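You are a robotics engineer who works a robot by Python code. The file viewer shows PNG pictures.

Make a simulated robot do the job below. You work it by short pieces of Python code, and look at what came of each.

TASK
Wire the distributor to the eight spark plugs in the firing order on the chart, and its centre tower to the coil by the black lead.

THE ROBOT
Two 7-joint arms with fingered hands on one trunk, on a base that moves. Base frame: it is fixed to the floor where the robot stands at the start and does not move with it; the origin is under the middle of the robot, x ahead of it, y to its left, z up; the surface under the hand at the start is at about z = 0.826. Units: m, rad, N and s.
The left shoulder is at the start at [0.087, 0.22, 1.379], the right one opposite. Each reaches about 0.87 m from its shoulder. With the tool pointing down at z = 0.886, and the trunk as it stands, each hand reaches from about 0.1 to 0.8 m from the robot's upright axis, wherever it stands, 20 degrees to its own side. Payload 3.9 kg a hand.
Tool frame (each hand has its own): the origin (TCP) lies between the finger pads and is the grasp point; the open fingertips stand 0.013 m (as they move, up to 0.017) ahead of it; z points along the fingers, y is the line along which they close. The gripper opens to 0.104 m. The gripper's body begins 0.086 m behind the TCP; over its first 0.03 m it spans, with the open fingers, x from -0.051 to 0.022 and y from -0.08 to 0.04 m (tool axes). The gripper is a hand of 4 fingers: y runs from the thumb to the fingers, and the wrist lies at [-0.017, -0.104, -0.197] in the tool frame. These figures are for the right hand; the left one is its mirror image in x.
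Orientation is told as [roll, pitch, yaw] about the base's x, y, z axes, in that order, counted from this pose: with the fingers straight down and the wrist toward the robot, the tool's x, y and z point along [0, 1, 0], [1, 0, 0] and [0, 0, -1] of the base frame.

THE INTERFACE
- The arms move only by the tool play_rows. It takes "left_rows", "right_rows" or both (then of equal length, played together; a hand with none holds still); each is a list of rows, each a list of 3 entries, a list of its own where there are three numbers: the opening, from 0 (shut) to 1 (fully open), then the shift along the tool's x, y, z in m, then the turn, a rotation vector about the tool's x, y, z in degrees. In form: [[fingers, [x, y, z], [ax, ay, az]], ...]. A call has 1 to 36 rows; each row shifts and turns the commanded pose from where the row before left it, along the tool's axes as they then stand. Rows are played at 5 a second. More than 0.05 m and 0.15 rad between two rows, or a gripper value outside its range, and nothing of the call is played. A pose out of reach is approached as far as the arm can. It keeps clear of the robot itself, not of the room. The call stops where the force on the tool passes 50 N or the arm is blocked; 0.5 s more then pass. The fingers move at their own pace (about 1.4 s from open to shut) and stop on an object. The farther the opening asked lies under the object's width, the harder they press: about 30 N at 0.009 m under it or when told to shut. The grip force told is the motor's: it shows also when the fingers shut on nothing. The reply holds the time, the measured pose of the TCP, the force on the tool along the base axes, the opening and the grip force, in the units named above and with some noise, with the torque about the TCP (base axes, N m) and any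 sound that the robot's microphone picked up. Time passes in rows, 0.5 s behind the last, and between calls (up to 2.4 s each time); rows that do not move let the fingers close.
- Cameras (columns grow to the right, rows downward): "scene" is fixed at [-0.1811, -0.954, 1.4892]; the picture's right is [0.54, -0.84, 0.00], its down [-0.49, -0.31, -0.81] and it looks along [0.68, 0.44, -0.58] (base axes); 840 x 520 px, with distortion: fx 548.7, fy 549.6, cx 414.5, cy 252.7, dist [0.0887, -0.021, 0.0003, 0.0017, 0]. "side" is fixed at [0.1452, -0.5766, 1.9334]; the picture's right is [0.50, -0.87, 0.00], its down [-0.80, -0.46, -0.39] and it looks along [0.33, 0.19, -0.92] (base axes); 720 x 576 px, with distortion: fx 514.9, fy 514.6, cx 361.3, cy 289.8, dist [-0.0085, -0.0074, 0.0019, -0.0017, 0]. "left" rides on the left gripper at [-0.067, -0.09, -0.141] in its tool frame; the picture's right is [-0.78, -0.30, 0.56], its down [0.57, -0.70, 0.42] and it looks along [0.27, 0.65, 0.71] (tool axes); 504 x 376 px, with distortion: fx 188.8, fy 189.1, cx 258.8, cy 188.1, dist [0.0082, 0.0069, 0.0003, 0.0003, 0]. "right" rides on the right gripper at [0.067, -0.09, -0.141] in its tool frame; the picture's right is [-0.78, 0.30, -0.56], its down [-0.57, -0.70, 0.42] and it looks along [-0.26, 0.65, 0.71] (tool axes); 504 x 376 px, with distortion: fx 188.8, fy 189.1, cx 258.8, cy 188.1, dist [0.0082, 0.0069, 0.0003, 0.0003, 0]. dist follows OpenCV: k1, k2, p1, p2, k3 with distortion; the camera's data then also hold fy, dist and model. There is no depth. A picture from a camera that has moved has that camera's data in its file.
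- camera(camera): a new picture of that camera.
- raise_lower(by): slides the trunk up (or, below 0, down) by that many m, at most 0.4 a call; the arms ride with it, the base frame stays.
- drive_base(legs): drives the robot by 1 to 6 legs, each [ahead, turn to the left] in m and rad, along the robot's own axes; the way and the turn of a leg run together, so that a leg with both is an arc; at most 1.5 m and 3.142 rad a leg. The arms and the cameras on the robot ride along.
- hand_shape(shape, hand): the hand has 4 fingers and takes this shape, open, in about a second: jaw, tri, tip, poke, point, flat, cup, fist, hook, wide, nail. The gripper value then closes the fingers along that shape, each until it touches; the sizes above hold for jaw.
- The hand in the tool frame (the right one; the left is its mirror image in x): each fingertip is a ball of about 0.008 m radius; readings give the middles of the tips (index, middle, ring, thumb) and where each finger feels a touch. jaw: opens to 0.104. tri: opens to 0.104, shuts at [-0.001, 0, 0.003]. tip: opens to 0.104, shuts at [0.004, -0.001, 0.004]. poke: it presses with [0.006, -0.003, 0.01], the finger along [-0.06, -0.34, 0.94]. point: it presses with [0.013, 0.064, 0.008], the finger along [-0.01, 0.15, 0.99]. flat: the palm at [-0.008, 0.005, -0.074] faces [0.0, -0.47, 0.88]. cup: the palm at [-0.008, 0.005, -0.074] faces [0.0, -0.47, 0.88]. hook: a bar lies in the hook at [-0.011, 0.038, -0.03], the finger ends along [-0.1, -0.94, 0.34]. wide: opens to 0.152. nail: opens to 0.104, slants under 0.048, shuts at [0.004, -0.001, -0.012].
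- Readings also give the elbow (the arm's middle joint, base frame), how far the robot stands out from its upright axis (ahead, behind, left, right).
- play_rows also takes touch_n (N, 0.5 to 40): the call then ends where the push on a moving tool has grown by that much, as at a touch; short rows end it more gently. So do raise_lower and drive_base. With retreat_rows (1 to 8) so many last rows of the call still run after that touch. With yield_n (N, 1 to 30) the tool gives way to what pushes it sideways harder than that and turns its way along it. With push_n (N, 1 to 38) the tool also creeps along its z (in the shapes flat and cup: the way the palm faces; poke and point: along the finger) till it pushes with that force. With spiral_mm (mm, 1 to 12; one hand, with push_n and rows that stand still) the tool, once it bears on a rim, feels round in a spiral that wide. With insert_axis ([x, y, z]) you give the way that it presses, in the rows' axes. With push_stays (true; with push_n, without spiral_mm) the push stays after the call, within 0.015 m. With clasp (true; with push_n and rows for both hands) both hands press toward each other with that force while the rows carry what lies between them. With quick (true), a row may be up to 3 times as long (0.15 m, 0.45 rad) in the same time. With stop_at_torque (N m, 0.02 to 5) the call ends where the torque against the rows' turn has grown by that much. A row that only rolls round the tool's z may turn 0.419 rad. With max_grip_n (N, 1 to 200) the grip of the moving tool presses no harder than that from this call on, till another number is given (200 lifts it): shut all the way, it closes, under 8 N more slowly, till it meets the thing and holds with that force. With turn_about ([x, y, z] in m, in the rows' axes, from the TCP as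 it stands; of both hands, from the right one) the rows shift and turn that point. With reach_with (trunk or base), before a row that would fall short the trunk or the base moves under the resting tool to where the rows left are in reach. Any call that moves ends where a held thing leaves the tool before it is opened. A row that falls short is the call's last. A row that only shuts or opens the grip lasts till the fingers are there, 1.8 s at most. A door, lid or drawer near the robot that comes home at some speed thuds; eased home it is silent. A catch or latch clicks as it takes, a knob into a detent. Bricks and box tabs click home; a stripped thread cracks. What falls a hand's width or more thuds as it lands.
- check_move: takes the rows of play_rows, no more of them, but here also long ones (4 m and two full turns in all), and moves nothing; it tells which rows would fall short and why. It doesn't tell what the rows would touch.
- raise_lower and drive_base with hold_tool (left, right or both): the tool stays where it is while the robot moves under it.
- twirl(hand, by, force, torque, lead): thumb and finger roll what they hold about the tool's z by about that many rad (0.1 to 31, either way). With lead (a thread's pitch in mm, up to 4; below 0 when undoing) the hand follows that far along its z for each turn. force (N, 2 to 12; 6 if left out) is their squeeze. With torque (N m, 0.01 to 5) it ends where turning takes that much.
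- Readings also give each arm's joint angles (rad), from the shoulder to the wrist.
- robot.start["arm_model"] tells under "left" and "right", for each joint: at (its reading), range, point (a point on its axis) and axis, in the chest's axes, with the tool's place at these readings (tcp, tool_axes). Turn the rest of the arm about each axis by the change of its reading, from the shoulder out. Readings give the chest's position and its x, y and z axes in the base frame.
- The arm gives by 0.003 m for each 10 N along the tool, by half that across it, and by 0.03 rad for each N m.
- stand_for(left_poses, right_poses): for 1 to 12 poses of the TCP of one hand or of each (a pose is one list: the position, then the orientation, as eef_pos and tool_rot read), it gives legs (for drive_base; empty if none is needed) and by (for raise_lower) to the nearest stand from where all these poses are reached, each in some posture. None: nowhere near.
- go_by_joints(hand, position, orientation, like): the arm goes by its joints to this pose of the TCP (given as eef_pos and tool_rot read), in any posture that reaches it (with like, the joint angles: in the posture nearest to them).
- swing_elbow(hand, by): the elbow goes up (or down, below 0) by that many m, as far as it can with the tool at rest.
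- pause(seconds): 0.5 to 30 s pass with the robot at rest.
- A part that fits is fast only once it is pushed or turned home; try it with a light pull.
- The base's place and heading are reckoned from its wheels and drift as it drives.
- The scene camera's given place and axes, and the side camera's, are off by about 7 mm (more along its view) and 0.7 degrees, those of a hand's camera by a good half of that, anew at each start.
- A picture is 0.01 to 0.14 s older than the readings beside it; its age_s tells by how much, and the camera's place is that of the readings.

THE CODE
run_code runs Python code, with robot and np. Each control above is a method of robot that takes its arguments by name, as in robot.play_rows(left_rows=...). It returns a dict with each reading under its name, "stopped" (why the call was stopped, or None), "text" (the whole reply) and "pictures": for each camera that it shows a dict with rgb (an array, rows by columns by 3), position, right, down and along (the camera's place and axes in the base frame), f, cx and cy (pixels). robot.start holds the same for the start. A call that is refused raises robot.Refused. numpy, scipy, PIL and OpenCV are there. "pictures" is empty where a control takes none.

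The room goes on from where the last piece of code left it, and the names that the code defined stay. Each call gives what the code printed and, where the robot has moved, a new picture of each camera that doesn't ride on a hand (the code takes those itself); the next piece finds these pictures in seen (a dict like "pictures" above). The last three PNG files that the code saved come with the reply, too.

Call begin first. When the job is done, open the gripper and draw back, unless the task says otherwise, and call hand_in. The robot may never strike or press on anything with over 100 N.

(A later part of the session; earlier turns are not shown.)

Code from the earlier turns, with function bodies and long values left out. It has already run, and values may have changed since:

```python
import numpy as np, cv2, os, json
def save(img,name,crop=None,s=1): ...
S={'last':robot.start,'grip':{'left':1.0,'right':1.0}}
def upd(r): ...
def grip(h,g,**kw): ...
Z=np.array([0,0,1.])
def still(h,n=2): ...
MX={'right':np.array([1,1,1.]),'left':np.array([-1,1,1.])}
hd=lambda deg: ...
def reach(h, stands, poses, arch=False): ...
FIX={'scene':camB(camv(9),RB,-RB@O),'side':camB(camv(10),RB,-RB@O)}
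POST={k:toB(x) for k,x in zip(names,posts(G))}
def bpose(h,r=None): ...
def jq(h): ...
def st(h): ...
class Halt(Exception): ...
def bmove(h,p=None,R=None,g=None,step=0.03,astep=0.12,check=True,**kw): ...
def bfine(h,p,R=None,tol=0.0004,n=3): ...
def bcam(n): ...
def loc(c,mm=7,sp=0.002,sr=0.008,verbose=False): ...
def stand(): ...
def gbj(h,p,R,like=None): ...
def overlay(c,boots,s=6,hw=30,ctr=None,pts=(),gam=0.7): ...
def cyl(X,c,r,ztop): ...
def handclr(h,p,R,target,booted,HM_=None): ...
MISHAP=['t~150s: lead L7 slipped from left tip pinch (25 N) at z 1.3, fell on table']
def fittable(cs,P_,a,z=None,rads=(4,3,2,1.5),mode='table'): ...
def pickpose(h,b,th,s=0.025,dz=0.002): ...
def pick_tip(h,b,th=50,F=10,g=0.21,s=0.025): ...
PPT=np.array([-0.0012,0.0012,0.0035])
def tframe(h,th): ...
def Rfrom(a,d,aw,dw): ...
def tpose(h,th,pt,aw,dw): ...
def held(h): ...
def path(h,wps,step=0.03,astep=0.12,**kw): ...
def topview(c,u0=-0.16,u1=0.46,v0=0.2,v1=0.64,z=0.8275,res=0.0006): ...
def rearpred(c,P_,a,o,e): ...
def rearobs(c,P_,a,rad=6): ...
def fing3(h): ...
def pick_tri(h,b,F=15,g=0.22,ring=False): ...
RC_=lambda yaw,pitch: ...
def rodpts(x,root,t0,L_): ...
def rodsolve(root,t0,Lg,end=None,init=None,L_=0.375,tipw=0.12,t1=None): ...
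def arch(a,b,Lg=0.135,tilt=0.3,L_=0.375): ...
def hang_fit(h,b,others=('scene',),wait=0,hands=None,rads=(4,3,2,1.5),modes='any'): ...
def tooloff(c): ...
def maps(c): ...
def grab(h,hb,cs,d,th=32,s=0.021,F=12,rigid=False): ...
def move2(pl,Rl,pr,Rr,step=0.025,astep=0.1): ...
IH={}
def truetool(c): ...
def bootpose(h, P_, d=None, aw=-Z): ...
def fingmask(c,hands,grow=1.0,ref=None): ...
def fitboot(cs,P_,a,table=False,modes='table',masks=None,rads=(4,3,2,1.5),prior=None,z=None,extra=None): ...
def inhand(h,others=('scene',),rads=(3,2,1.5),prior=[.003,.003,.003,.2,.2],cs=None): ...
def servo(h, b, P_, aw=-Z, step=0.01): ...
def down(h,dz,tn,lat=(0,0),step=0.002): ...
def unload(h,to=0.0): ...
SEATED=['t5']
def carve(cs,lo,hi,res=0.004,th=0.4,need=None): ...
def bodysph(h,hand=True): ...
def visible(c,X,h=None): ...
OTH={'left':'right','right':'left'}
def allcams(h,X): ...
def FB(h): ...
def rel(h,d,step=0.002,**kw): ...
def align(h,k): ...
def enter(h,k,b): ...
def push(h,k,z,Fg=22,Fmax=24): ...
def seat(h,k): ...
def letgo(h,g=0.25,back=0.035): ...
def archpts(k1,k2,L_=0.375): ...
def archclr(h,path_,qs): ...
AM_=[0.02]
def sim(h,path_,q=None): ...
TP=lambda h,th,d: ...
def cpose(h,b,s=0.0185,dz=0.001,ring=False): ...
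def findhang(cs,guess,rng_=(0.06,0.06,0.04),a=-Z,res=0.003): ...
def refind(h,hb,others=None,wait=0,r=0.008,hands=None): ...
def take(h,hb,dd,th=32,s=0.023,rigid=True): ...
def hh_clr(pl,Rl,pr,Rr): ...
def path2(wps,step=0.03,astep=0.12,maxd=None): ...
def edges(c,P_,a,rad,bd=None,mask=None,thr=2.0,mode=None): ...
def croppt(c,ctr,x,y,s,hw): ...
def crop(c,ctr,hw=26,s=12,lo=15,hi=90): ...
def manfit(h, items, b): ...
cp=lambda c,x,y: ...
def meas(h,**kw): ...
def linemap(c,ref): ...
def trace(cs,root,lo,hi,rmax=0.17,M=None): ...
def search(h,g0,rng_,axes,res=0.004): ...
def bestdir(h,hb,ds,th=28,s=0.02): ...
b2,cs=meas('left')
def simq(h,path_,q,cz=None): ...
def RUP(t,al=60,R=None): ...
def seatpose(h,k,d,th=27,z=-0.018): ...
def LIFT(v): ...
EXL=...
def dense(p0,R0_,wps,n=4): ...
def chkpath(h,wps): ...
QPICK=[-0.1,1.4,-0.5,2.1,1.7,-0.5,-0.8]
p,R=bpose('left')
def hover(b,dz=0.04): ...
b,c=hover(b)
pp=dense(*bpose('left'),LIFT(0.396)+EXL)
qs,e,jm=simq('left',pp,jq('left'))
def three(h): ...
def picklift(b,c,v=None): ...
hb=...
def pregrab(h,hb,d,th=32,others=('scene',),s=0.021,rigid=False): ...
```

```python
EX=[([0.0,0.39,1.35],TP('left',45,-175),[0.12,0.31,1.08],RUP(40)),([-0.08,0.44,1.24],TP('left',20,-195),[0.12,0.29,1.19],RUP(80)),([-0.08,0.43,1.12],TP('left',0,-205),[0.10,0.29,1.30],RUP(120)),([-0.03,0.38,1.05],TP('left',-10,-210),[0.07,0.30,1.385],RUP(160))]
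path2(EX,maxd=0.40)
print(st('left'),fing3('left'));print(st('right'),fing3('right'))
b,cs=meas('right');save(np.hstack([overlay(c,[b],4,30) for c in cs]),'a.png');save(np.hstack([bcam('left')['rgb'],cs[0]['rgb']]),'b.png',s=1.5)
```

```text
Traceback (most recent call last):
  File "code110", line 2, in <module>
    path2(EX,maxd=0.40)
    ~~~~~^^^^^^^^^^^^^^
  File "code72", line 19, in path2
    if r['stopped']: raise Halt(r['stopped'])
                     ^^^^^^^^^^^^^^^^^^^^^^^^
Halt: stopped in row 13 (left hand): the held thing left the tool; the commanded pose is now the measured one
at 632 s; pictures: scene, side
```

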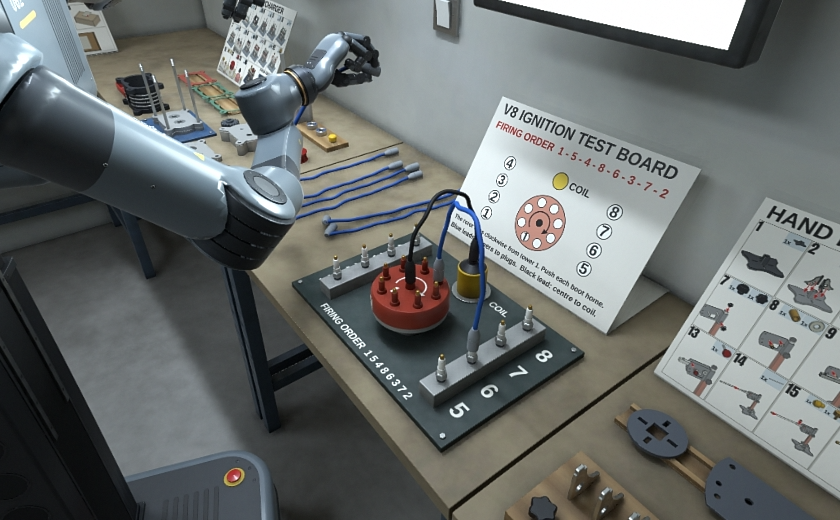

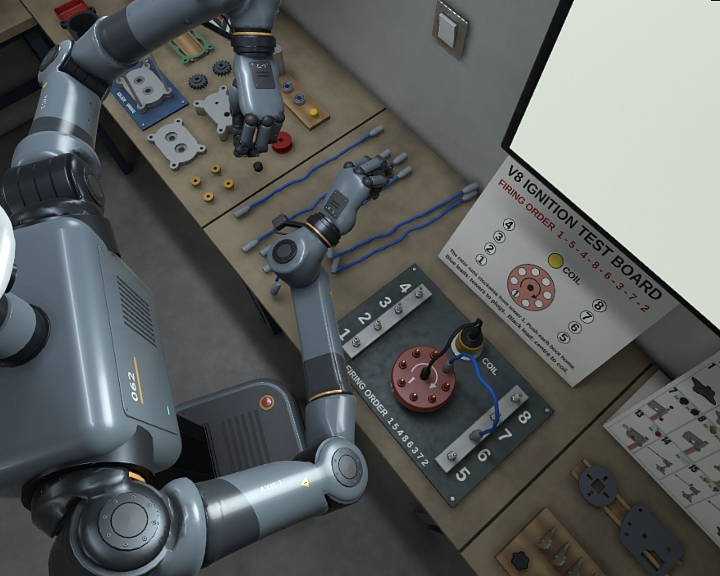

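```python
MISHAP.append('L5 boot slipped from left fingers during swap; lead stayed held by right hand')
print(S['last']['text'][:300]);print(st('left'),fing3('left'));print(st('right'),fing3('right'))
b,cs=meas('right');save(np.hstack([overlay(c,[b],4,30) for c in cs]),'a.png');save(np.hstack([bcam('left')['rgb'],cs[0]['rgb']]),'b.png',s=1.5)
```

```text
t: 632.0
left_eef_pos: [0.5081, -0.1373, 1.2626]
left_tool_rot: [-0.436, -0.012, -2.116]
left_force: [0.2, 0.1, 0.1]
left_ft_torque: [0.03, 0.04, 0.03]
left_grip_width: 0.0005
left_finger_force: 0.2
left_shape: tri
left_fingertips: [[-0.0085, 0.0112, 0.0036], [0.0102, 0.0069, 0.0039], [0.03, -0.0068
left p[-0.0604  0.4301  1.2611] F[0.2 0.2 0.1] w0.0005 gf0.2 q[ 0.   1.3  0.5  2.1  2.4 -1.9 -0.4] elb[-0.2   0.7   1.28] clr0.320 stop=stopped in row 13 (left hand): the held thing left the tool; the commanded pose is now the measured one w0.0005 gf0.2 tips [-8.5, 11.2, 3.6][10.2, 6.9, 3.9][0.0, -8.9, 3.0] touch NoneNoneNoneNone
right p[0.1212 0.294  1.1699] F[ 1.5  0.2 -0.6] w0.0078 gf12.2 q[ 0.9  0.2 -1.3  1.5 -1.  -1.   1.7] elb[-0.26 -0.05  1.16] clr0.193 stop=stopped in row 13 (left hand): the held thing left the tool; the commanded pose is now the measured one w0.0078 gf12.2 tips [8.7, 9.9, 4.0][-11.0, 11.1, 4.2][-0.4, -13.6, 3.7] touch [4.3, 5.3, 1.2][-6.6, 8.1, 6.6]None[0.1, -8.2, 1.5]
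['right', 'scene'] right boot [0.1389 0.2885 1.1619] axis [ 0.909 -0.193 -0.369] theta 12.5 ytilt 1.4 mid [ 0.2 -1.1 -3.3] [(35, 0.24, True), (35, 0.37, False)] [13, None] [ 0.5  0.9 -1.5]
at 635 s; pictures: a.png, b.png
```

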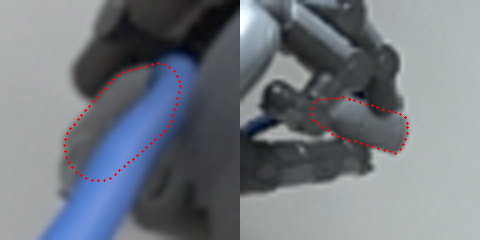

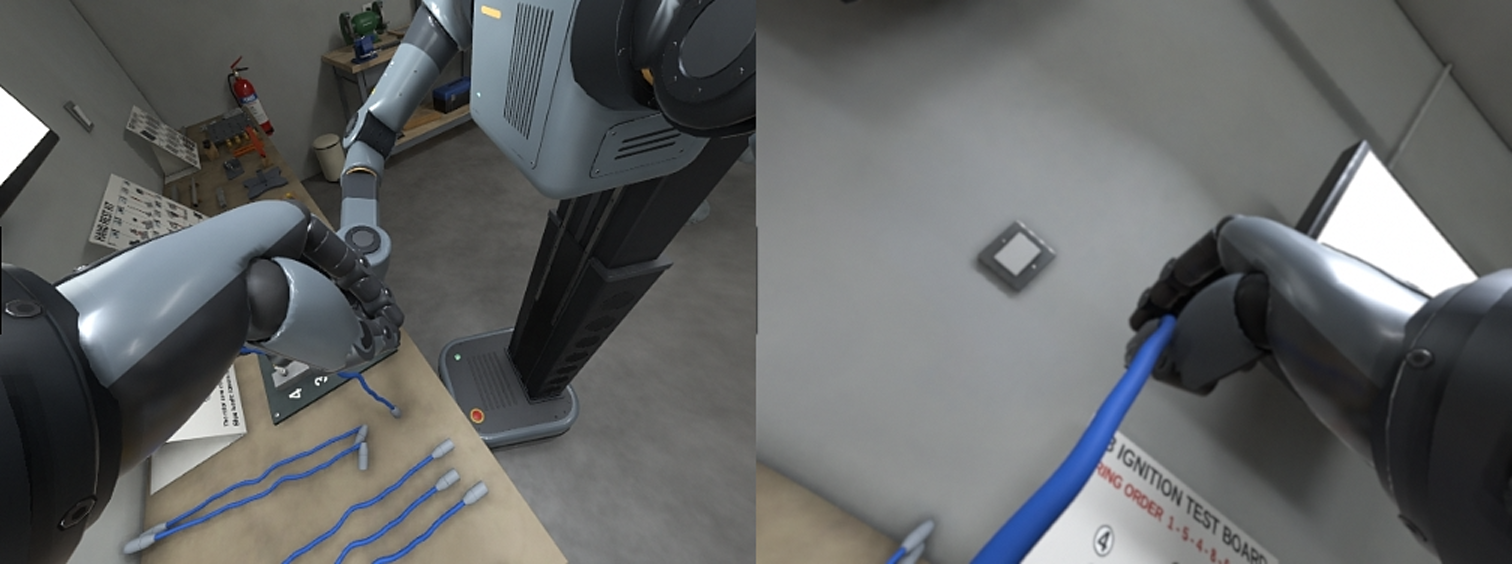

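```python
print([l for l in S['last']['text'].split('\n') if 'heard' in l])
path('right',[([0.10,0.29,1.30],RUP(120)),([0.08,0.30,1.39],RUP(160))],0.025)
grip('left',0.4)
QTAKE=[0.3,0.9,-0.8,2.3,0.2,-1.2,1.8]
gbj('left',[0.04,0.43,1.03],TP('left',30,-105),like=QTAKE);print(st('left'));print(st('right'),fing3('right'))
for i in range(3):
    hb=search('left',np.array([0.04,0.31,0.965]),(0.08,0.06,0.03),[-Z]);still('left')
save(np.hstack(S['im']),'a.png');b,cs=meas('right');save(np.hstack([overlay(c,[b],4,30) for c in cs]),'b.png')
```

```text
[]
left p[0.0398 0.4301 1.0295] F[-0.6  0.3  0.6] w0.0407 gf0.1 q[-0.7  1.2  0.2  2.3  1.2 -0.6  0.6] elb[-0.33  0.73  1.26] clr0.259 stop=None
right p[0.078  0.3001 1.3898] F[-0.3  0.8 -0.4] w0.0071 gf11.8 q[ 1.4  0.4 -1.5  1.3 -1.9 -1.2  1.8] elb[-0.19 -0.08  1.32] clr0.177 stop=None w0.0071 gf11.8 tips [8.7, 9.9, 4.0][-10.8, 12.2, 4.1][-0.4, -13.6, 3.7] touch [3.4, 6.1, 1.6][-6.4, 8.1, 5.3]None[0.3, -8.2, 3.2]
(array([0.0138, 0.2883, 0.9614]), array([-0.0354, -0.0333, -0.9988])) 2.84 ['left', 'scene', 'side'] [(58, 0.34, True), (43, 0.19, True), (30, 0.22, True)]
(array([0.0139, 0.2882, 0.9613]), array([-0.0299, -0.0364, -0.9989])) 2.86 ['left', 'scene', 'side'] [(57, 0.37, True), (43, 0.19, True), (30, 0.18, True)]
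(array([0.0138, 0.2882, 0.9613]), array([-0.0343, -0.0325, -0.9989])) 2.84 ['left', 'scene', 'side'] [(57, 0.35, True), (43, 0.2, True), (29, 0.19, True)]
['right', 'side'] right boot [0.0849 0.2996 1.4089] axis [0.465 0.002 0.886] theta 15.9 ytilt 0.3 mid [-2.1  1.2 -1.4] [(27, 0.16, True), (49, 0.55, True)] [0, None] [ 0.5 -1.2  0.4]
at 643 s; pictures: scene, side, a.png, b.png
```

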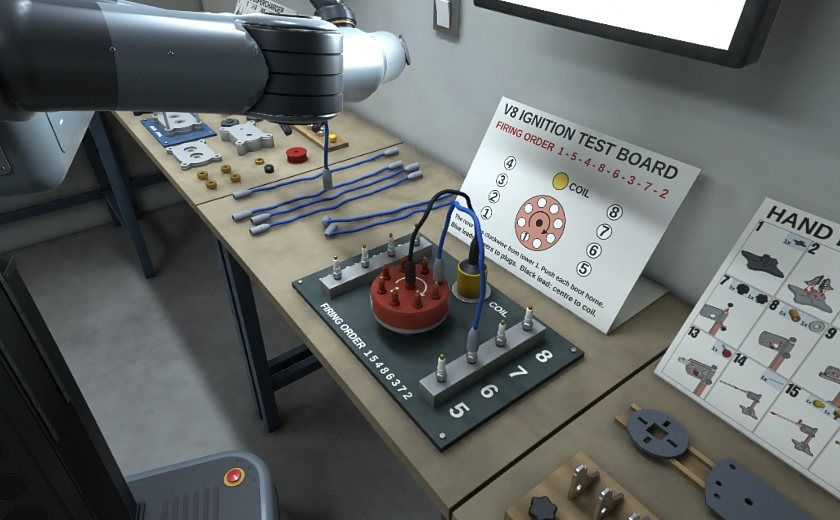

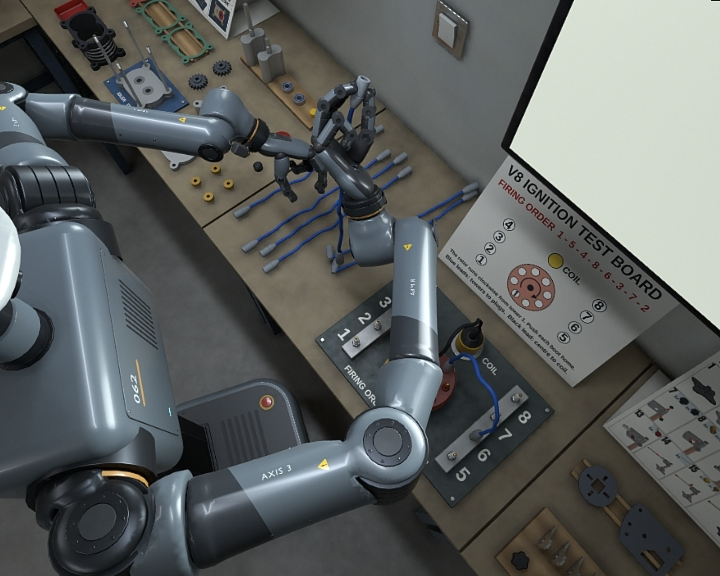

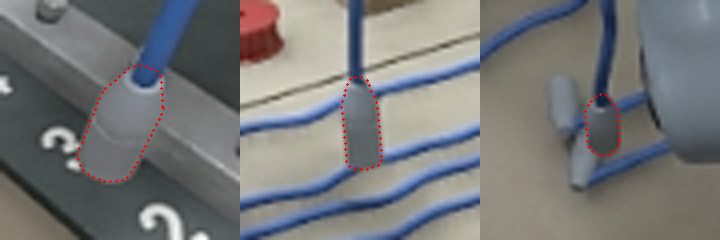

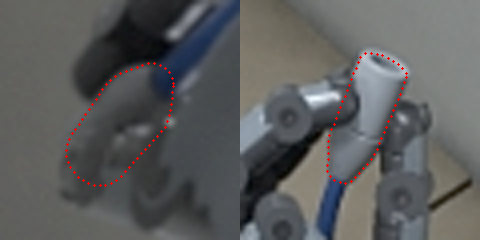

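```python
bestdir('left',hb,[-90,-105,-120],30)
take('left',(hb[0],-Z),-110,th=30,s=0.020,rigid=False);print(st('left'),fing3('right'))
```

```text
[(-90, np.float64(0.106), np.float64(0.19)), (-105, np.float64(0.123), np.float64(0.26)), (-120, np.float64(0.133), np.float64(0.35))]
['left', 'scene', 'side']['left', 'scene', 'side']hang (array([0.0124, 0.2882, 0.9613]), array([-0.0392, -0.018 , -0.9991])) 2.88 [(67, 0.42, True), (43, 0.26, True), (30, 0.3, True)] moved 0.0 1 nlm 46
w0.0081 gf8.5 tips [-7.4, 10.9, 5.3][10.2, 6.0, 4.1][1.8, -18.2, 2.6] touch [-5.3, 5.7, 4.4][5.2, 2.7, 8.7]None[-3.0, -11.7, 4.0]
['left', 'scene', 'side'] left boot [0.0062 0.287  0.9614] axis [-0.109 -0.075 -0.991] theta 23.8 ytilt -4.8 mid [ 1.3 -2.3  4.4] [(40, 0.55, True), (36, 0.3, True), (22, 0.53, True)] [50, None, None] [ 0.2 -0.5  2. ]
left p[0.0113 0.2913 0.9848] F[-0.4 -0.4  0. ] w0.0081 gf8.5 q[-0.3  0.9 -0.3  2.3  0.6 -0.8  0.9] elb[-0.29  0.68  1.16] clr0.213 stop=None w0.007 gf11.5 tips [8.7, 9.9, 4.0][-11.2, 10.9, 4.1][-0.6, -13.2, 2.9] touch [4.5, 6.5, 1.6][-6.7, 7.7, 3.7]None[-0.1, -7.9, 3.3]
at 652 s; pictures: scene, side, a.png
```

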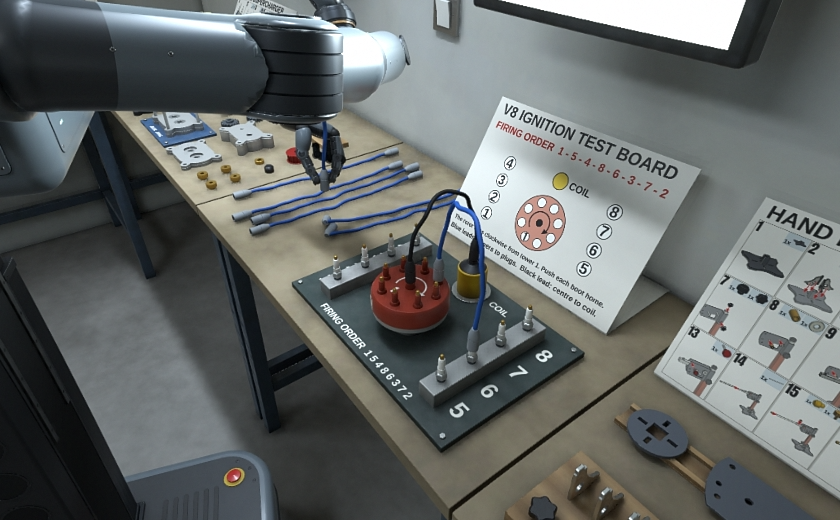

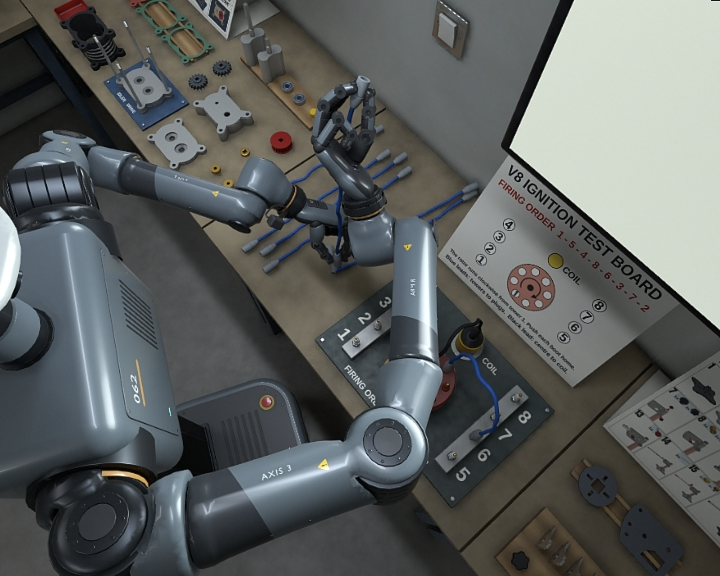

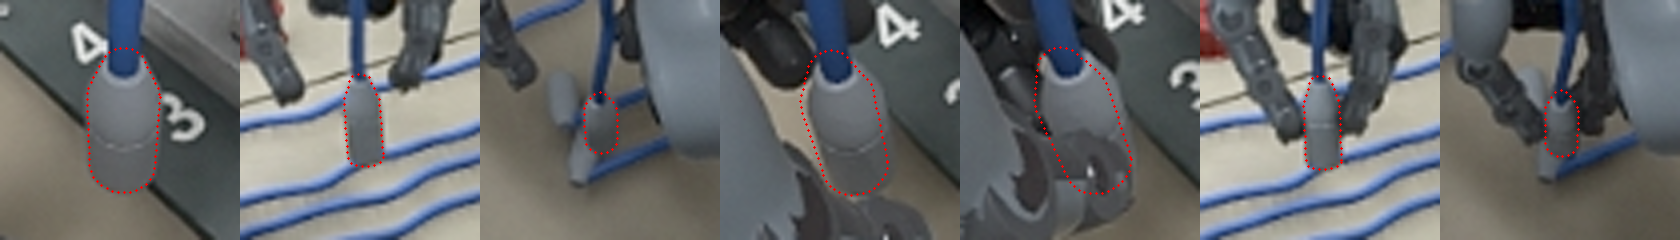

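```python
def regrab(h,hb,dd,th=30,s=0.020,bias=(0,0,0),F=12):
    grip(h,0.3);still(h,2);hb,cs,_=refind(h,hb,wait=0.5);hb,cs,_=refind(h,hb,wait=0.5)
    pt,Rt=truetool(cs[0]);print('boot mid in tool',(Rt.T@(hb[0]-s*hb[1]-pt)*MX[h]*1000).round(1),hb,S['fit']);im=[overlay(c,[hb],4,30) for c in cs]
    off=tooloff(cs[0])[0];p,R=tpose(h,th,hb[0]-s*hb[1]-off,-Z,hd(dd));p=p+R@(np.array(bias)*MX[h])
    bfine(h,p,R,tol=0.0008,n=2);grip(h,0.0,max_grip_n=F);still(h,2);print(fing3(h))
    a_,d_=tframe(h,th-5);IH[h]=(PPT*MX[h]+s*a_,a_);b,cs=meas(h);im+=[overlay(c,[b],4,30) for c in cs];save(np.hstack(im),'a.png')
regrab('left',hb,-110,bias=(0.001,-0.002,0.001))
```

```text
['left', 'scene', 'side']['left', 'scene', 'side']boot mid in tool [ 3.7 -1.8  5.4] (array([0.0069, 0.2849, 0.9625]), array([-0.0524, -0.054 , -0.9972])) [(48, 0.42, True), (43, 0.22, True), (30, 0.24, True)]
w0.0105 gf10.6 tips [-7.8, 13.2, 3.2][11.1, 10.2, 4.6][-1.1, -14.8, 3.3] touch [-5.1, 8.3, 1.9][9.0, 5.6, 5.1]None[0.8, -8.8, 3.5]
['left', 'scene', 'side'] left boot [0.002  0.2825 0.9642] axis [-0.126 -0.133 -0.983] theta 20.3 ytilt -4.2 mid [-1.8 -0.5  0. ] [(28, 0.18, True), (34, 0.3, True), (21, 0.42, True)] [52, None, None] [ 2.8 -0.9  0.4]
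at 659 s; pictures: scene, side, a.png
```

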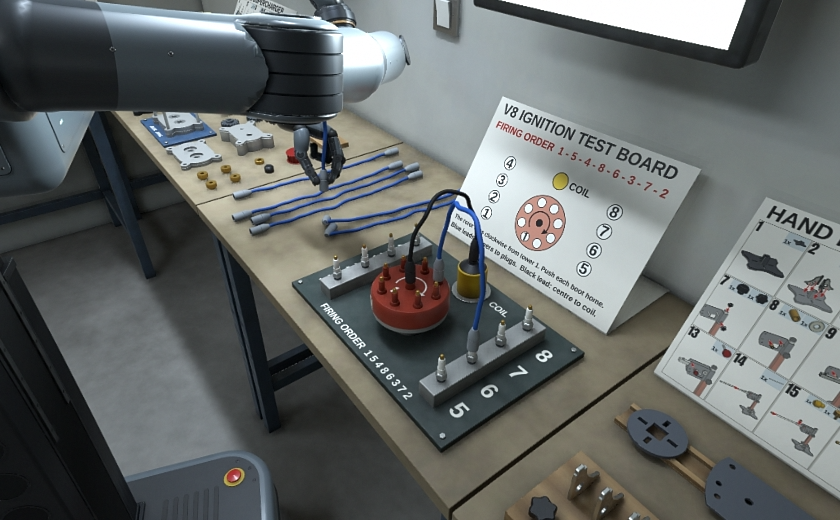

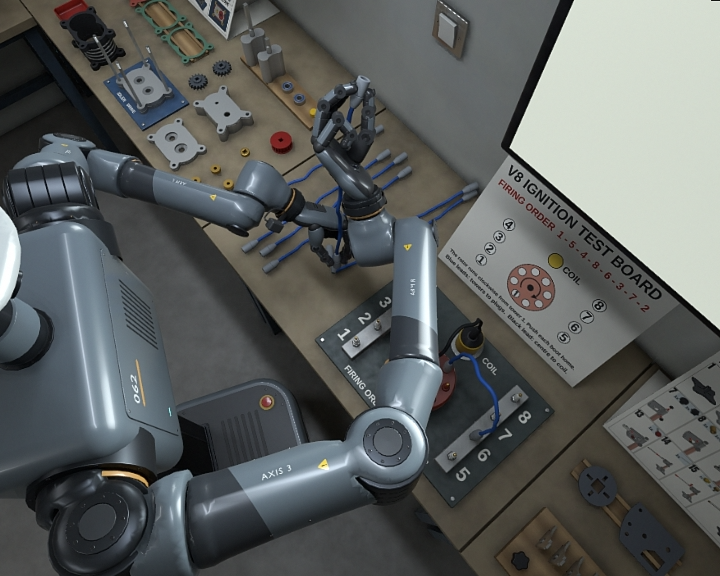

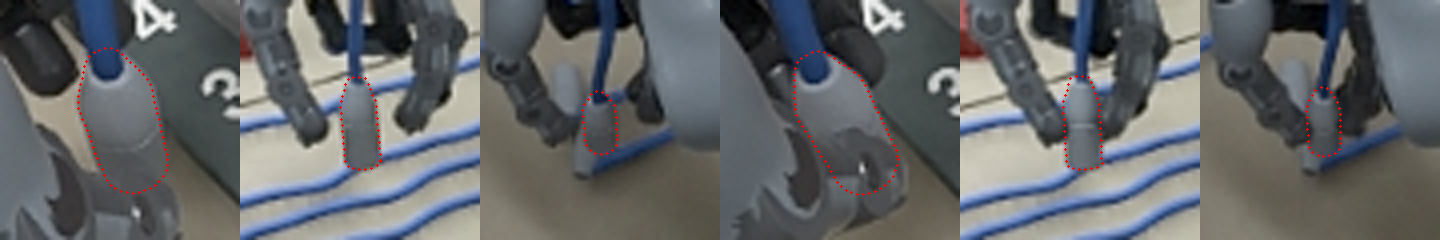

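```python
BK=[([0.01,0.35,1.03],TP('left',20,-100),[0.11,0.25,1.36],RUP(120)),([0.02,0.38,1.08],TP('left',10,-100),[0.12,0.19,1.30],RUP(70)),([0.03,0.35,1.14],TP('left',5,-100),[0.11,0.12,1.22],TP('right',5,85))]
path2(BK,step=0.025,astep=0.1,maxd=0.43)
print(st('left'),fing3('left'));print(st('right'),fing3('right'))
im=[]
for h in('left','right'):
    b,cs=meas(h);im+=[overlay(c,[b],4,30) for c in cs]
save(np.hstack(im),'a.png')
```

```text
left p[0.0313 0.3516 1.1401] F[ 0.6  0.6 -0.1] w0.0111 gf12.0 q[ 0.1  0.1 -0.   2.5 -0.  -2.   0.3] elb[-0.27  0.45  1.05] clr0.175 stop=None w0.0111 gf12.0 tips [-8.0, 12.5, 3.0][11.1, 10.2, 4.6][-0.8, -14.2, 3.7] touch [-5.3, 6.9, 2.1][9.2, 6.9, 4.0]None[1.4, -9.9, 0.6]
right p[0.1082 0.1203 1.2204] F[-0.2 -0.5 -0.3] w0.0073 gf11.9 q[ 1.2  0.5 -0.9  1.8  0.8 -1.5  1.1] elb[-0.23 -0.13  1.28] clr0.155 stop=None w0.0073 gf11.9 tips [7.8, 8.8, 3.6][-11.7, 11.0, 4.3][-0.6, -13.2, 2.9] touch [3.8, 6.0, 3.2][-7.8, 7.8, 4.0]None[-0.3, -7.1, 2.8]
['left', 'side'] left boot [0.0293 0.3572 1.1188] axis [-0.061  0.243 -0.968] theta 18.5 ytilt -5.6 mid [-0.8 -0.7  0.4] [(32, 0.17, True), (23, 0.57, True)] [43, None] [ 1.8  0.1 -0.8]
['right', 'scene'] right boot [0.1088 0.1173 1.1992] axis [-0.073 -0.021 -0.997] theta 6.5 ytilt -4.2 mid [-2.1  2.8  0.3] [(37, 0.12, True), (48, 0.31, True)] [15, None] [-2.3 -1.8  1.7]
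at 668 s; pictures: scene, side, a.png
```

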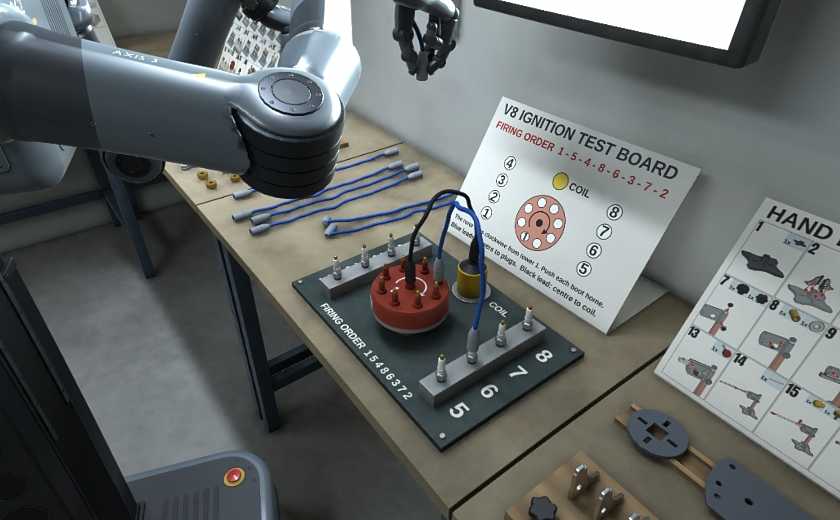

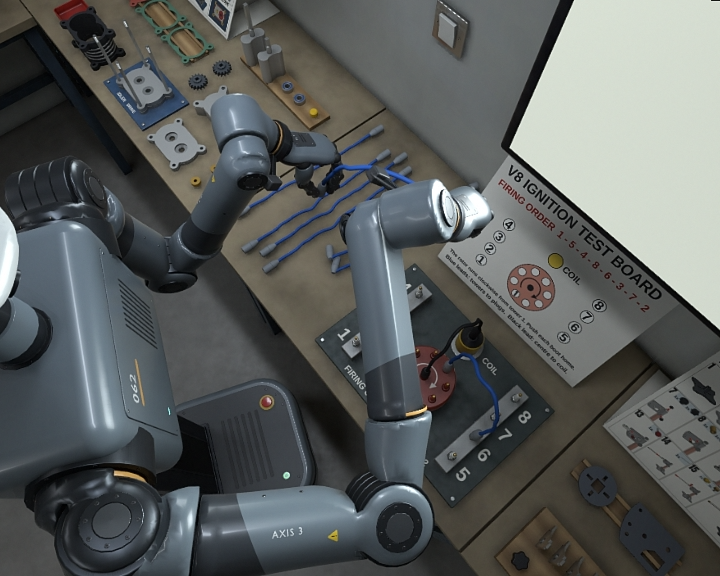

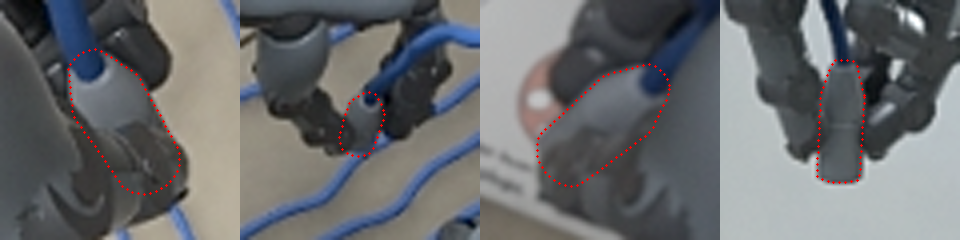

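```python
upd(robot.swing_elbow(hand='left',by=0.18));print(st('left'))
for h,k,ds in(('left','t4',(-80,-100,-120,-140)),('right','p8',(60,75,90,105))):
    for d in ds:
        p,R=bootpose(h,POST[k]+[0,0,-0.018],hd(d));print(h,d,np.round(handclr(h,p,R,k,SEATED)[0],3),handclr(h,p,R,k,SEATED)[1],np.round(archclr(h,[(p,R)],[reach(h,[stand()],[(p,R)])[1][0,0]]),3),reach(h,[stand()],[(p,R)])[0].round(2))
pr,Rr_=bootpose('right',[0.115,-0.06,1.17],hd(88));pl,Rl=bootpose('left',[0.05,0.16,1.12],hd(-100))
pr2,Rr2=bootpose('right',[0.125,-0.15,1.08],hd(88));pl2,Rl2=bootpose('left',[0.05,0.07,1.10],hd(-100))
path2([(pl,Rl,pr,Rr_),(pl2,Rl2,pr2,Rr2)],step=0.02,maxd=0.3)
print(st('left'),fing3('left'));print(st('right'),fing3('right'))
save(np.hstack([bcam('left')['rgb'],bcam('right')['rgb']]),'b.png',s=1.5)
```

```text
left p[0.0309 0.3515 1.1417] F[-0.8  0.1 -0.3] w0.0114 gf11.8 q[ 0.1  0.1 -0.   2.5 -0.  -2.   0.3] elb[-0.27  0.45  1.05] clr0.175 stop=None
left -80 0.003 c [0.007 0.095] [[0.6]]
left -100 0.009 t3 [0.018 0.105] [[0.85]]
left -120 0.004 t3 [0.012 0.112] [[0.85]]
left -140 -0.002 t5 [0.003 0.116] [[0.88]]
right 60 0.027 p7 [-0.037 -0.034] [[0.73]]
right 75 0.022 p7 [-0.016 -0.011] [[0.73]]
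right 90 0.019 p7 [-0.003  0.015] [[0.74]]
right 105 0.02 p7 [-0.01   0.042] [[0.78]]
left p[0.0501 0.0698 1.1207] F[-0.   0.6 -0.7] w0.0112 gf12.5 q[ 0.4  0.2 -0.7  2.  -0.  -1.6  1.1] elb[-0.17  0.43  1.09] clr0.182 stop=None w0.0112 gf12.5 tips [-7.4, 11.0, 2.5][10.9, 10.9, 2.9][0.7, -14.5, 2.3] touch [-4.5, 6.5, 0.8][8.4, 6.3, 2.5]None[0.6, -9.2, 2.2]
right p[ 0.122  -0.15    1.0987] F[ 0.2 -0.2 -0.1] w0.0073 gf11.5 q[ 0.8  0.9 -0.7  1.6  1.  -1.   0.5] elb[-0.35 -0.21  1.24] clr0.152 stop=None w0.0073 gf11.5 tips [7.8, 8.8, 3.6][-11.7, 11.0, 4.3][-0.6, -13.2, 2.9] touch [4.5, 6.4, 2.5][-8.2, 8.9, 4.3]None[-0.2, -6.6, 3.0]
at 675 s; pictures: scene, side, b.png
```

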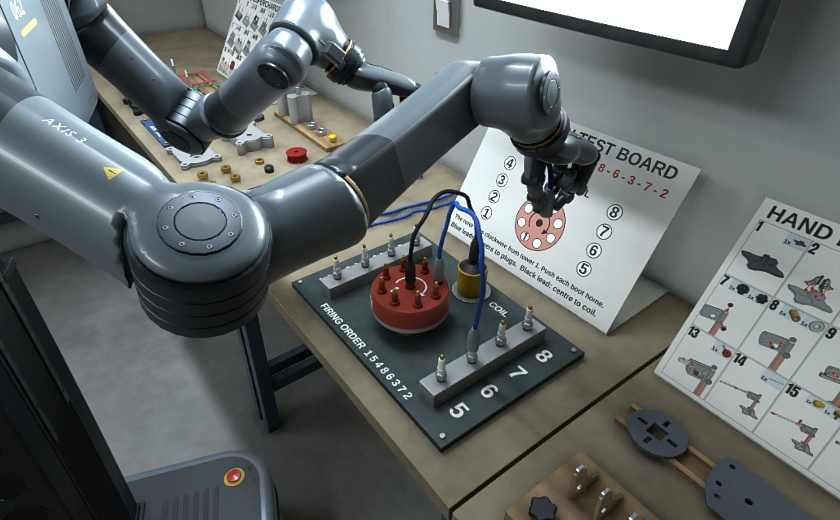

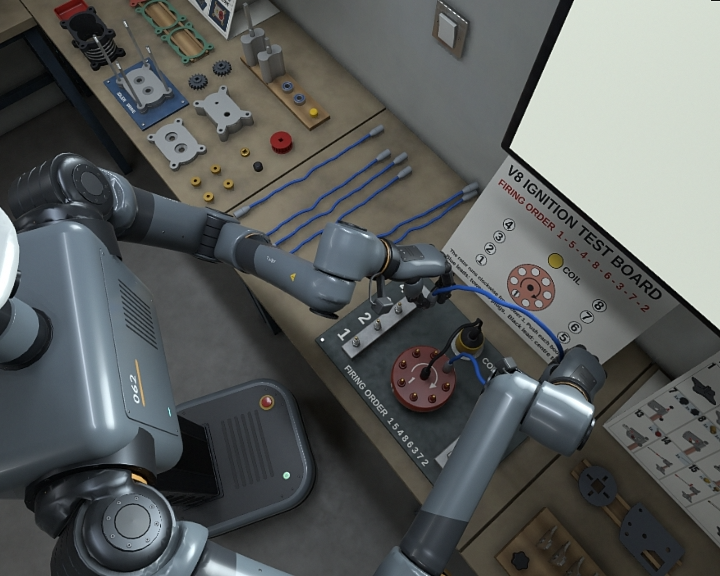

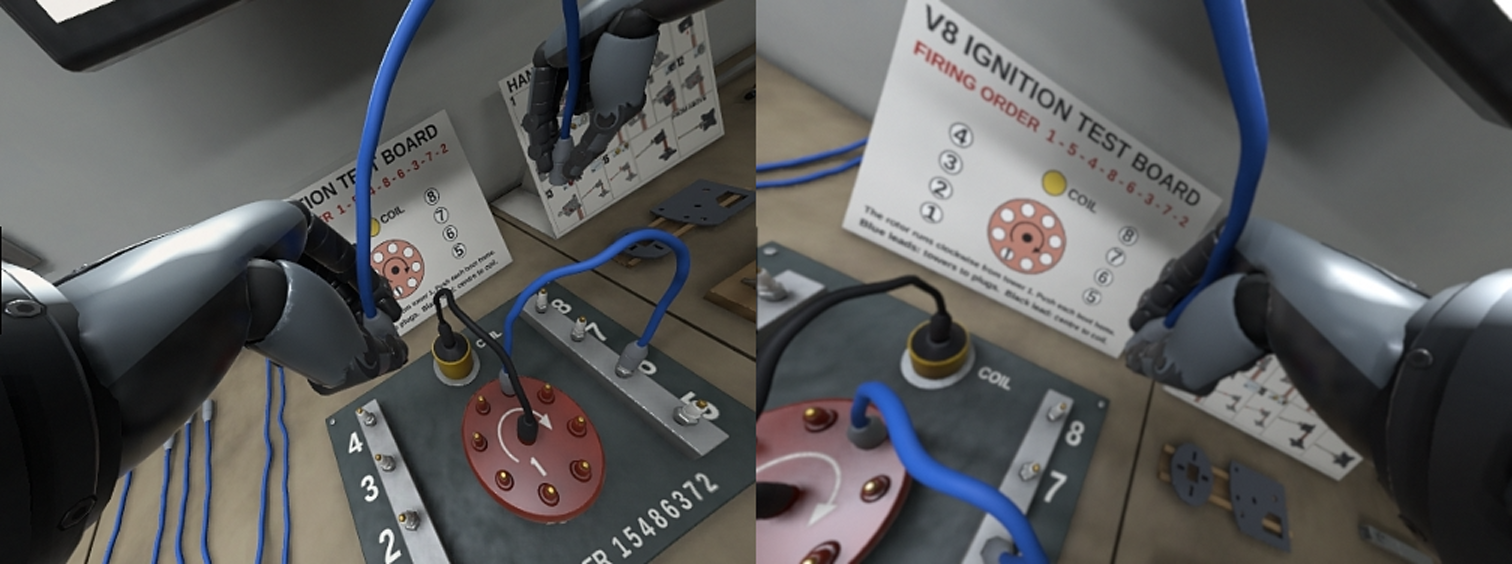

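```python
AM_[0]=-0.03
b,cs=meas('right')
pr,Rr_=bootpose('right',POST['p8']+[0,0,0.03],hd(97));pl,Rl=bootpose('left',[0.05,0.045,1.07],hd(-100))
path2([(pl,Rl,pr,Rr_)],step=0.015,maxd=0.3)
print(st('right'),fing3('right'))
b=align('right','p8');save(np.hstack(S['im']),'a.png');print(st('right'),fing3('left'))
```

```text
['right', 'scene', 'left'] right boot [ 0.1228 -0.1516  1.0786] axis [ 0.005 -0.    -1.   ] theta 6.6 ytilt -3.7 mid [-1.2  0.6 -0.9] [(37, 0.17, True), (43, 0.23, True), (34, 0.35, True)] [50, None, 33] [-1.6  0.4 -0.6]
right p[ 0.1253 -0.1449  0.9575] F[ 0.8 -0.2 -0.9] w0.0073 gf12.0 q[ 0.8  0.7 -0.8  1.3  1.1 -0.8  0.1] elb[-0.33 -0.18  1.2 ] clr0.121 stop=None w0.0073 gf12.0 tips [7.8, 8.8, 3.6][-11.7, 11.0, 4.3][-0.6, -13.2, 2.9] touch [4.5, 5.6, 2.7][-7.7, 8.6, 3.9]None[-0.3, -7.4, 3.1]
['right', 'scene', 'left'] right boot [ 0.1263 -0.1472  0.937 ] axis [-0.018 -0.002 -1.   ] theta 6.6 ytilt -4.6 mid [-2.7  0.6 -1.9] [(31, 0.14, True), (33, 0.25, True), (24, 0.17, True)] [30, None, 28] [-0.2 -0.5 -0.6]
['right', 'scene', 'left'] right boot [ 0.1201 -0.1543  0.9123] axis [-0.184 -0.089 -0.979] theta 10.4 ytilt -15.7 mid [-0.3  0.1 -0.2] [(47, 0.56, True), (32, 0.54, True), (21, 0.54, True)] [28, None, 29] [-1.8  1.9 -2.2]
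['right', 'left', 'side'] right boot [ 0.1251 -0.1476  0.9089] axis [-0.021  0.016 -1.   ] theta 9.4 ytilt -17.0 mid [-3.1 -0.3  6.2] [(40, 0.43, False), (27, 0.52, True), (16, 0.59, True)] [36, 31, None] [-1.5 -0.4 -0.6]
['right', 'left', 'side'] right boot [ 0.1293 -0.1516  0.9167] axis [ 0.118 -0.042 -0.992] theta 12.7 ytilt -10.5 mid [-4.4 -0.9  6.7] [(40, 0.51, False), (17, 0.36, False), (20, 0.51, False)] [37, 31, None] [-0.1 -0.3 -1. ]
['right', 'left', 'side'] right boot [ 0.1221 -0.1525  0.913 ] axis [-0.093 -0.056 -0.994] theta 15.5 ytilt -16.2 mid [-3.6 -0.2  7.6] [(46, 0.45, False), (20, 0.66, False), (16, 0.52, False)] [35, 30, None] [-2.2 -0.6 -0.1]
align not converged
right p[ 0.1227 -0.1498  0.9434] F[-0.3 -0.4 -0.5] w0.0073 gf12.1 q[ 0.6  0.7 -0.7  1.3  1.4 -0.5 -0.2] elb[-0.36 -0.18  1.18] clr0.091 stop=None w0.0118 gf11.9 tips [-7.4, 11.0, 2.5][10.9, 10.9, 2.9][0.1, -14.2, 2.5] touch [-5.2, 7.1, 0.8][8.4, 5.8, 3.1]None[0.6, -9.1, 1.6]
at 682 s; pictures: scene, side, a.png
```

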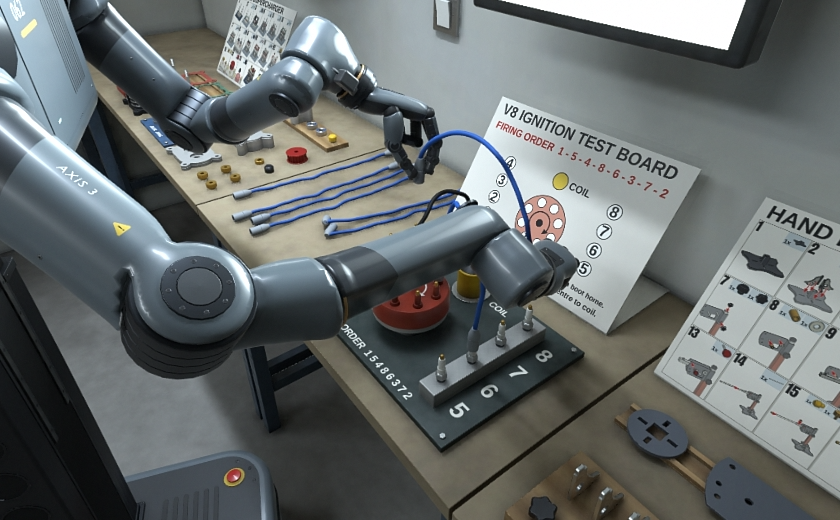

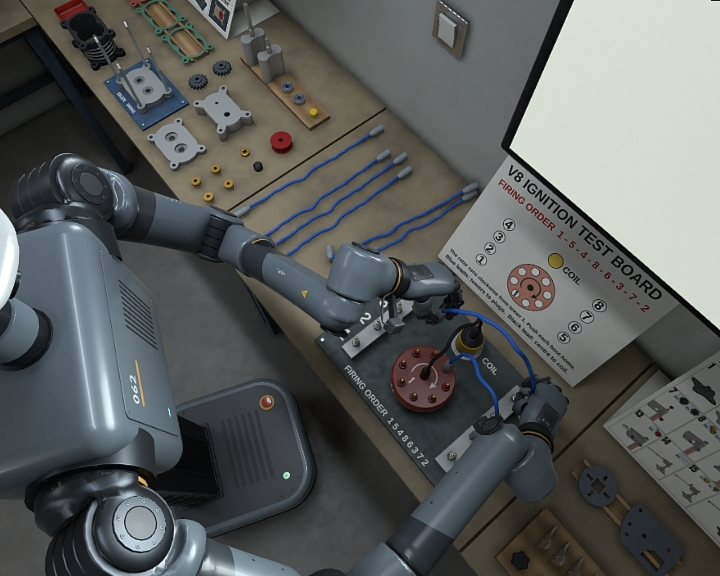

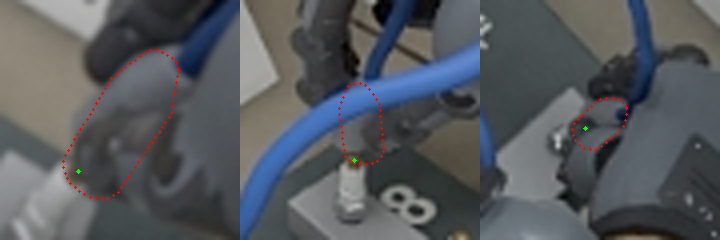

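```python
def setIH(h,th,yt,mid):
    t,y=np.radians([th,yt]);a=np.array([-np.sin(t)*np.cos(y),np.sin(y),np.cos(t)*np.cos(y)])*MX[h];IH[h]=(np.array(mid)/1000*MX[h]+0.021*a,a)
def look(h,k=None,s=5,names=None):
    c=loc(bcam(h));p,R=truetool(c);b=(p+R@IH[h][0],R@IH[h][1]);cs=[c]+[bcam(n) if n in FIX else loc(bcam(n)) for n in (names or ('scene',OTH[h],'side'))]
    print('pred',b[0].round(4),b[1].round(3),None if k is None else (b[0]-POST[k]).round(4),c['nlm']);save(np.hstack([overlay(c,[b],s,32,pts=[] if k is None else [POST[k]]) for c in cs]),'a.png');return b,cs
setIH('right',6.6,-4,(-1.8,0.6,-1.2));print(fing3('right'))
p,R=bootpose('right',POST['p8']+[0,0,0.015],hd(97));bmove('right',p,R,step=0.01,check=False);b,cs=look('right','p8')
```

```text
w0.0073 gf12.1 tips [7.8, 8.8, 3.6][-11.7, 11.0, 4.3][-0.6, -13.2, 2.9] touch [4.6, 6.6, 2.9][-8.7, 7.8, 4.6]None[-1.0, -7.4, 3.0]
pred [ 0.1251 -0.1475  0.9213] [-0.    -0.004 -1.   ] [0.0001 0.0025 0.0156] 28
at 683 s; pictures: scene, side, a.png
```

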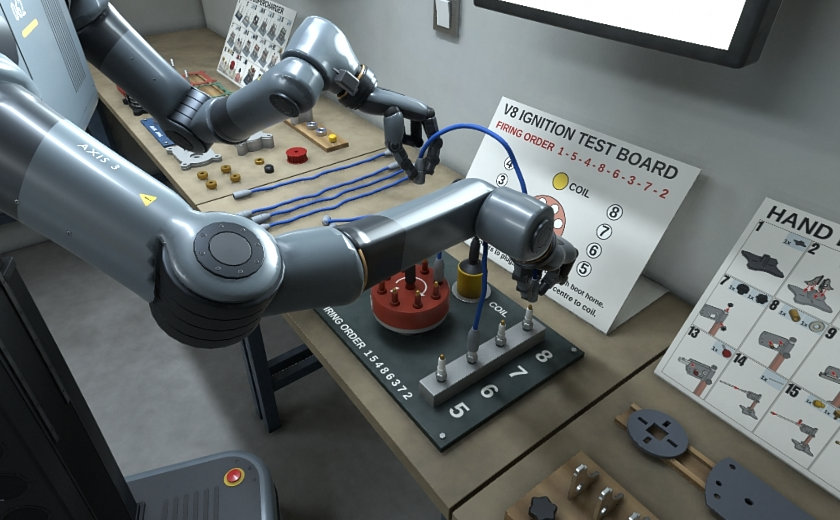

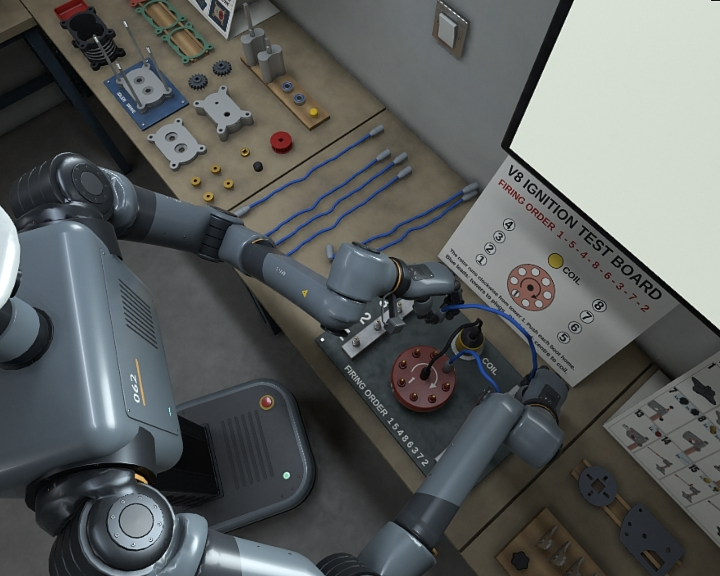

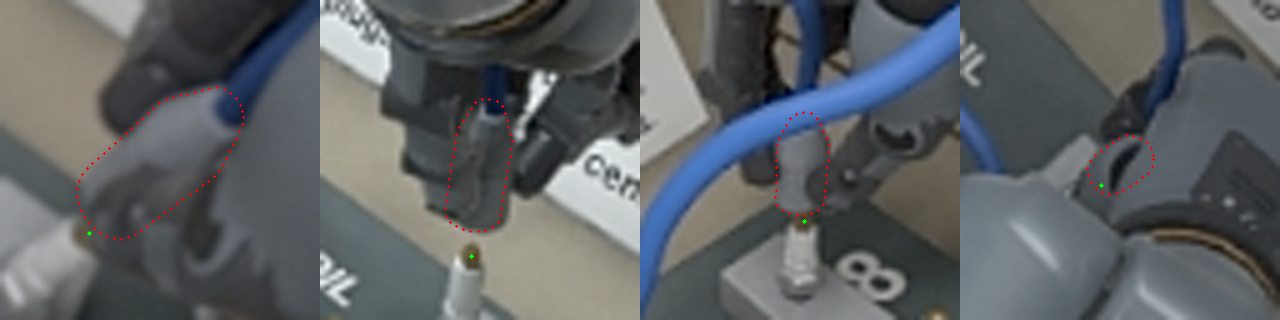

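```python
TIGHT=dict(rads=(2,1.5),prior=[.0008,.0008,.0008,.03,.03])
def pred(h):
    c=loc(bcam(h));p,R=truetool(c);return (p+R@IH[h][0],R@IH[h][1]),c
def push(h,k,z,Fg=22,Fmax=25):
    p0,_=bpose(h);grip(h,0.0,max_grip_n=Fg);snap=False
    for i in range(10):
        F=FB(h)[2]
        if F>Fmax-3: break
        r,hh=rel(h,[0,0,-(0.009 if i==0 else 0.004)],0.001,touch_n=float(max(3,Fmax-F)));zz=z+bpose(h)[0][2]-p0[2];print(' push z %.4f'%zz,FB(h).round(1),hh)
        if any('snap' in x or 'click' in x for x in hh): snap=True;break
        if zz<-0.027: break
    if snap and FB(h)[2]<10: rel(h,[0,0,-0.004],0.001,touch_n=8)
    print(' unload',unload(h))
    if snap:
        z0=bpose(h)[0][2];Fp=unload(h,-3.5);print(' pull',Fp,'rise %.4f'%(bpose(h)[0][2]-z0),end='');print(' unload',unload(h));snap=Fp[2]<-2
    b=(POST[k]+[0,0,-0.018],-Z);S['im']=[overlay(c,[b],4,30,pts=[POST[k]]) for c in allcams(h,POST[k])]
    return snap
z=enter('right','p8',b);print(fing3('right'))
if z<-0.005:
    ok=push('right','p8',z);save(np.hstack(S['im']),'a.png');print(ok,fing3('right'))
```

```text
entered to -0.0054 [-0.4 -0.1 -0.9] []
w0.0075 gf12.0 tips [7.8, 8.8, 3.6][-11.7, 11.0, 4.3][0.0, -13.4, 2.1] touch [5.0, 5.9, 2.8][-7.0, 8.0, 5.3]None[-1.4, -7.3, 2.7]
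 push z -0.0113 [-2.6  0.7  5. ] []
 push z -0.0120 [-2.6  0.4  7.6] []
 push z -0.0124 [-3.5  0.9  9.8] []
 push z -0.0147 [-2.4  1.4 16. ] []
 push z -0.0189 [-3.5  0.1 13.8] ['heard: snap']
 unload [0.5 0.7 0.7]
 pull [-1.6  0.6 -5.8] rise -0.0003 unload [ 0.2 -0.5  1.6]
True w0.0046 gf22.0 tips [6.9, 8.7, 3.6][-11.7, 11.0, 4.3][-1.2, -11.6, 3.2] touch [4.3, 6.1, 3.0][-6.6, 7.4, 6.7]None[-1.0, -6.9, 3.4]
at 699 s; pictures: scene, side, a.png
```

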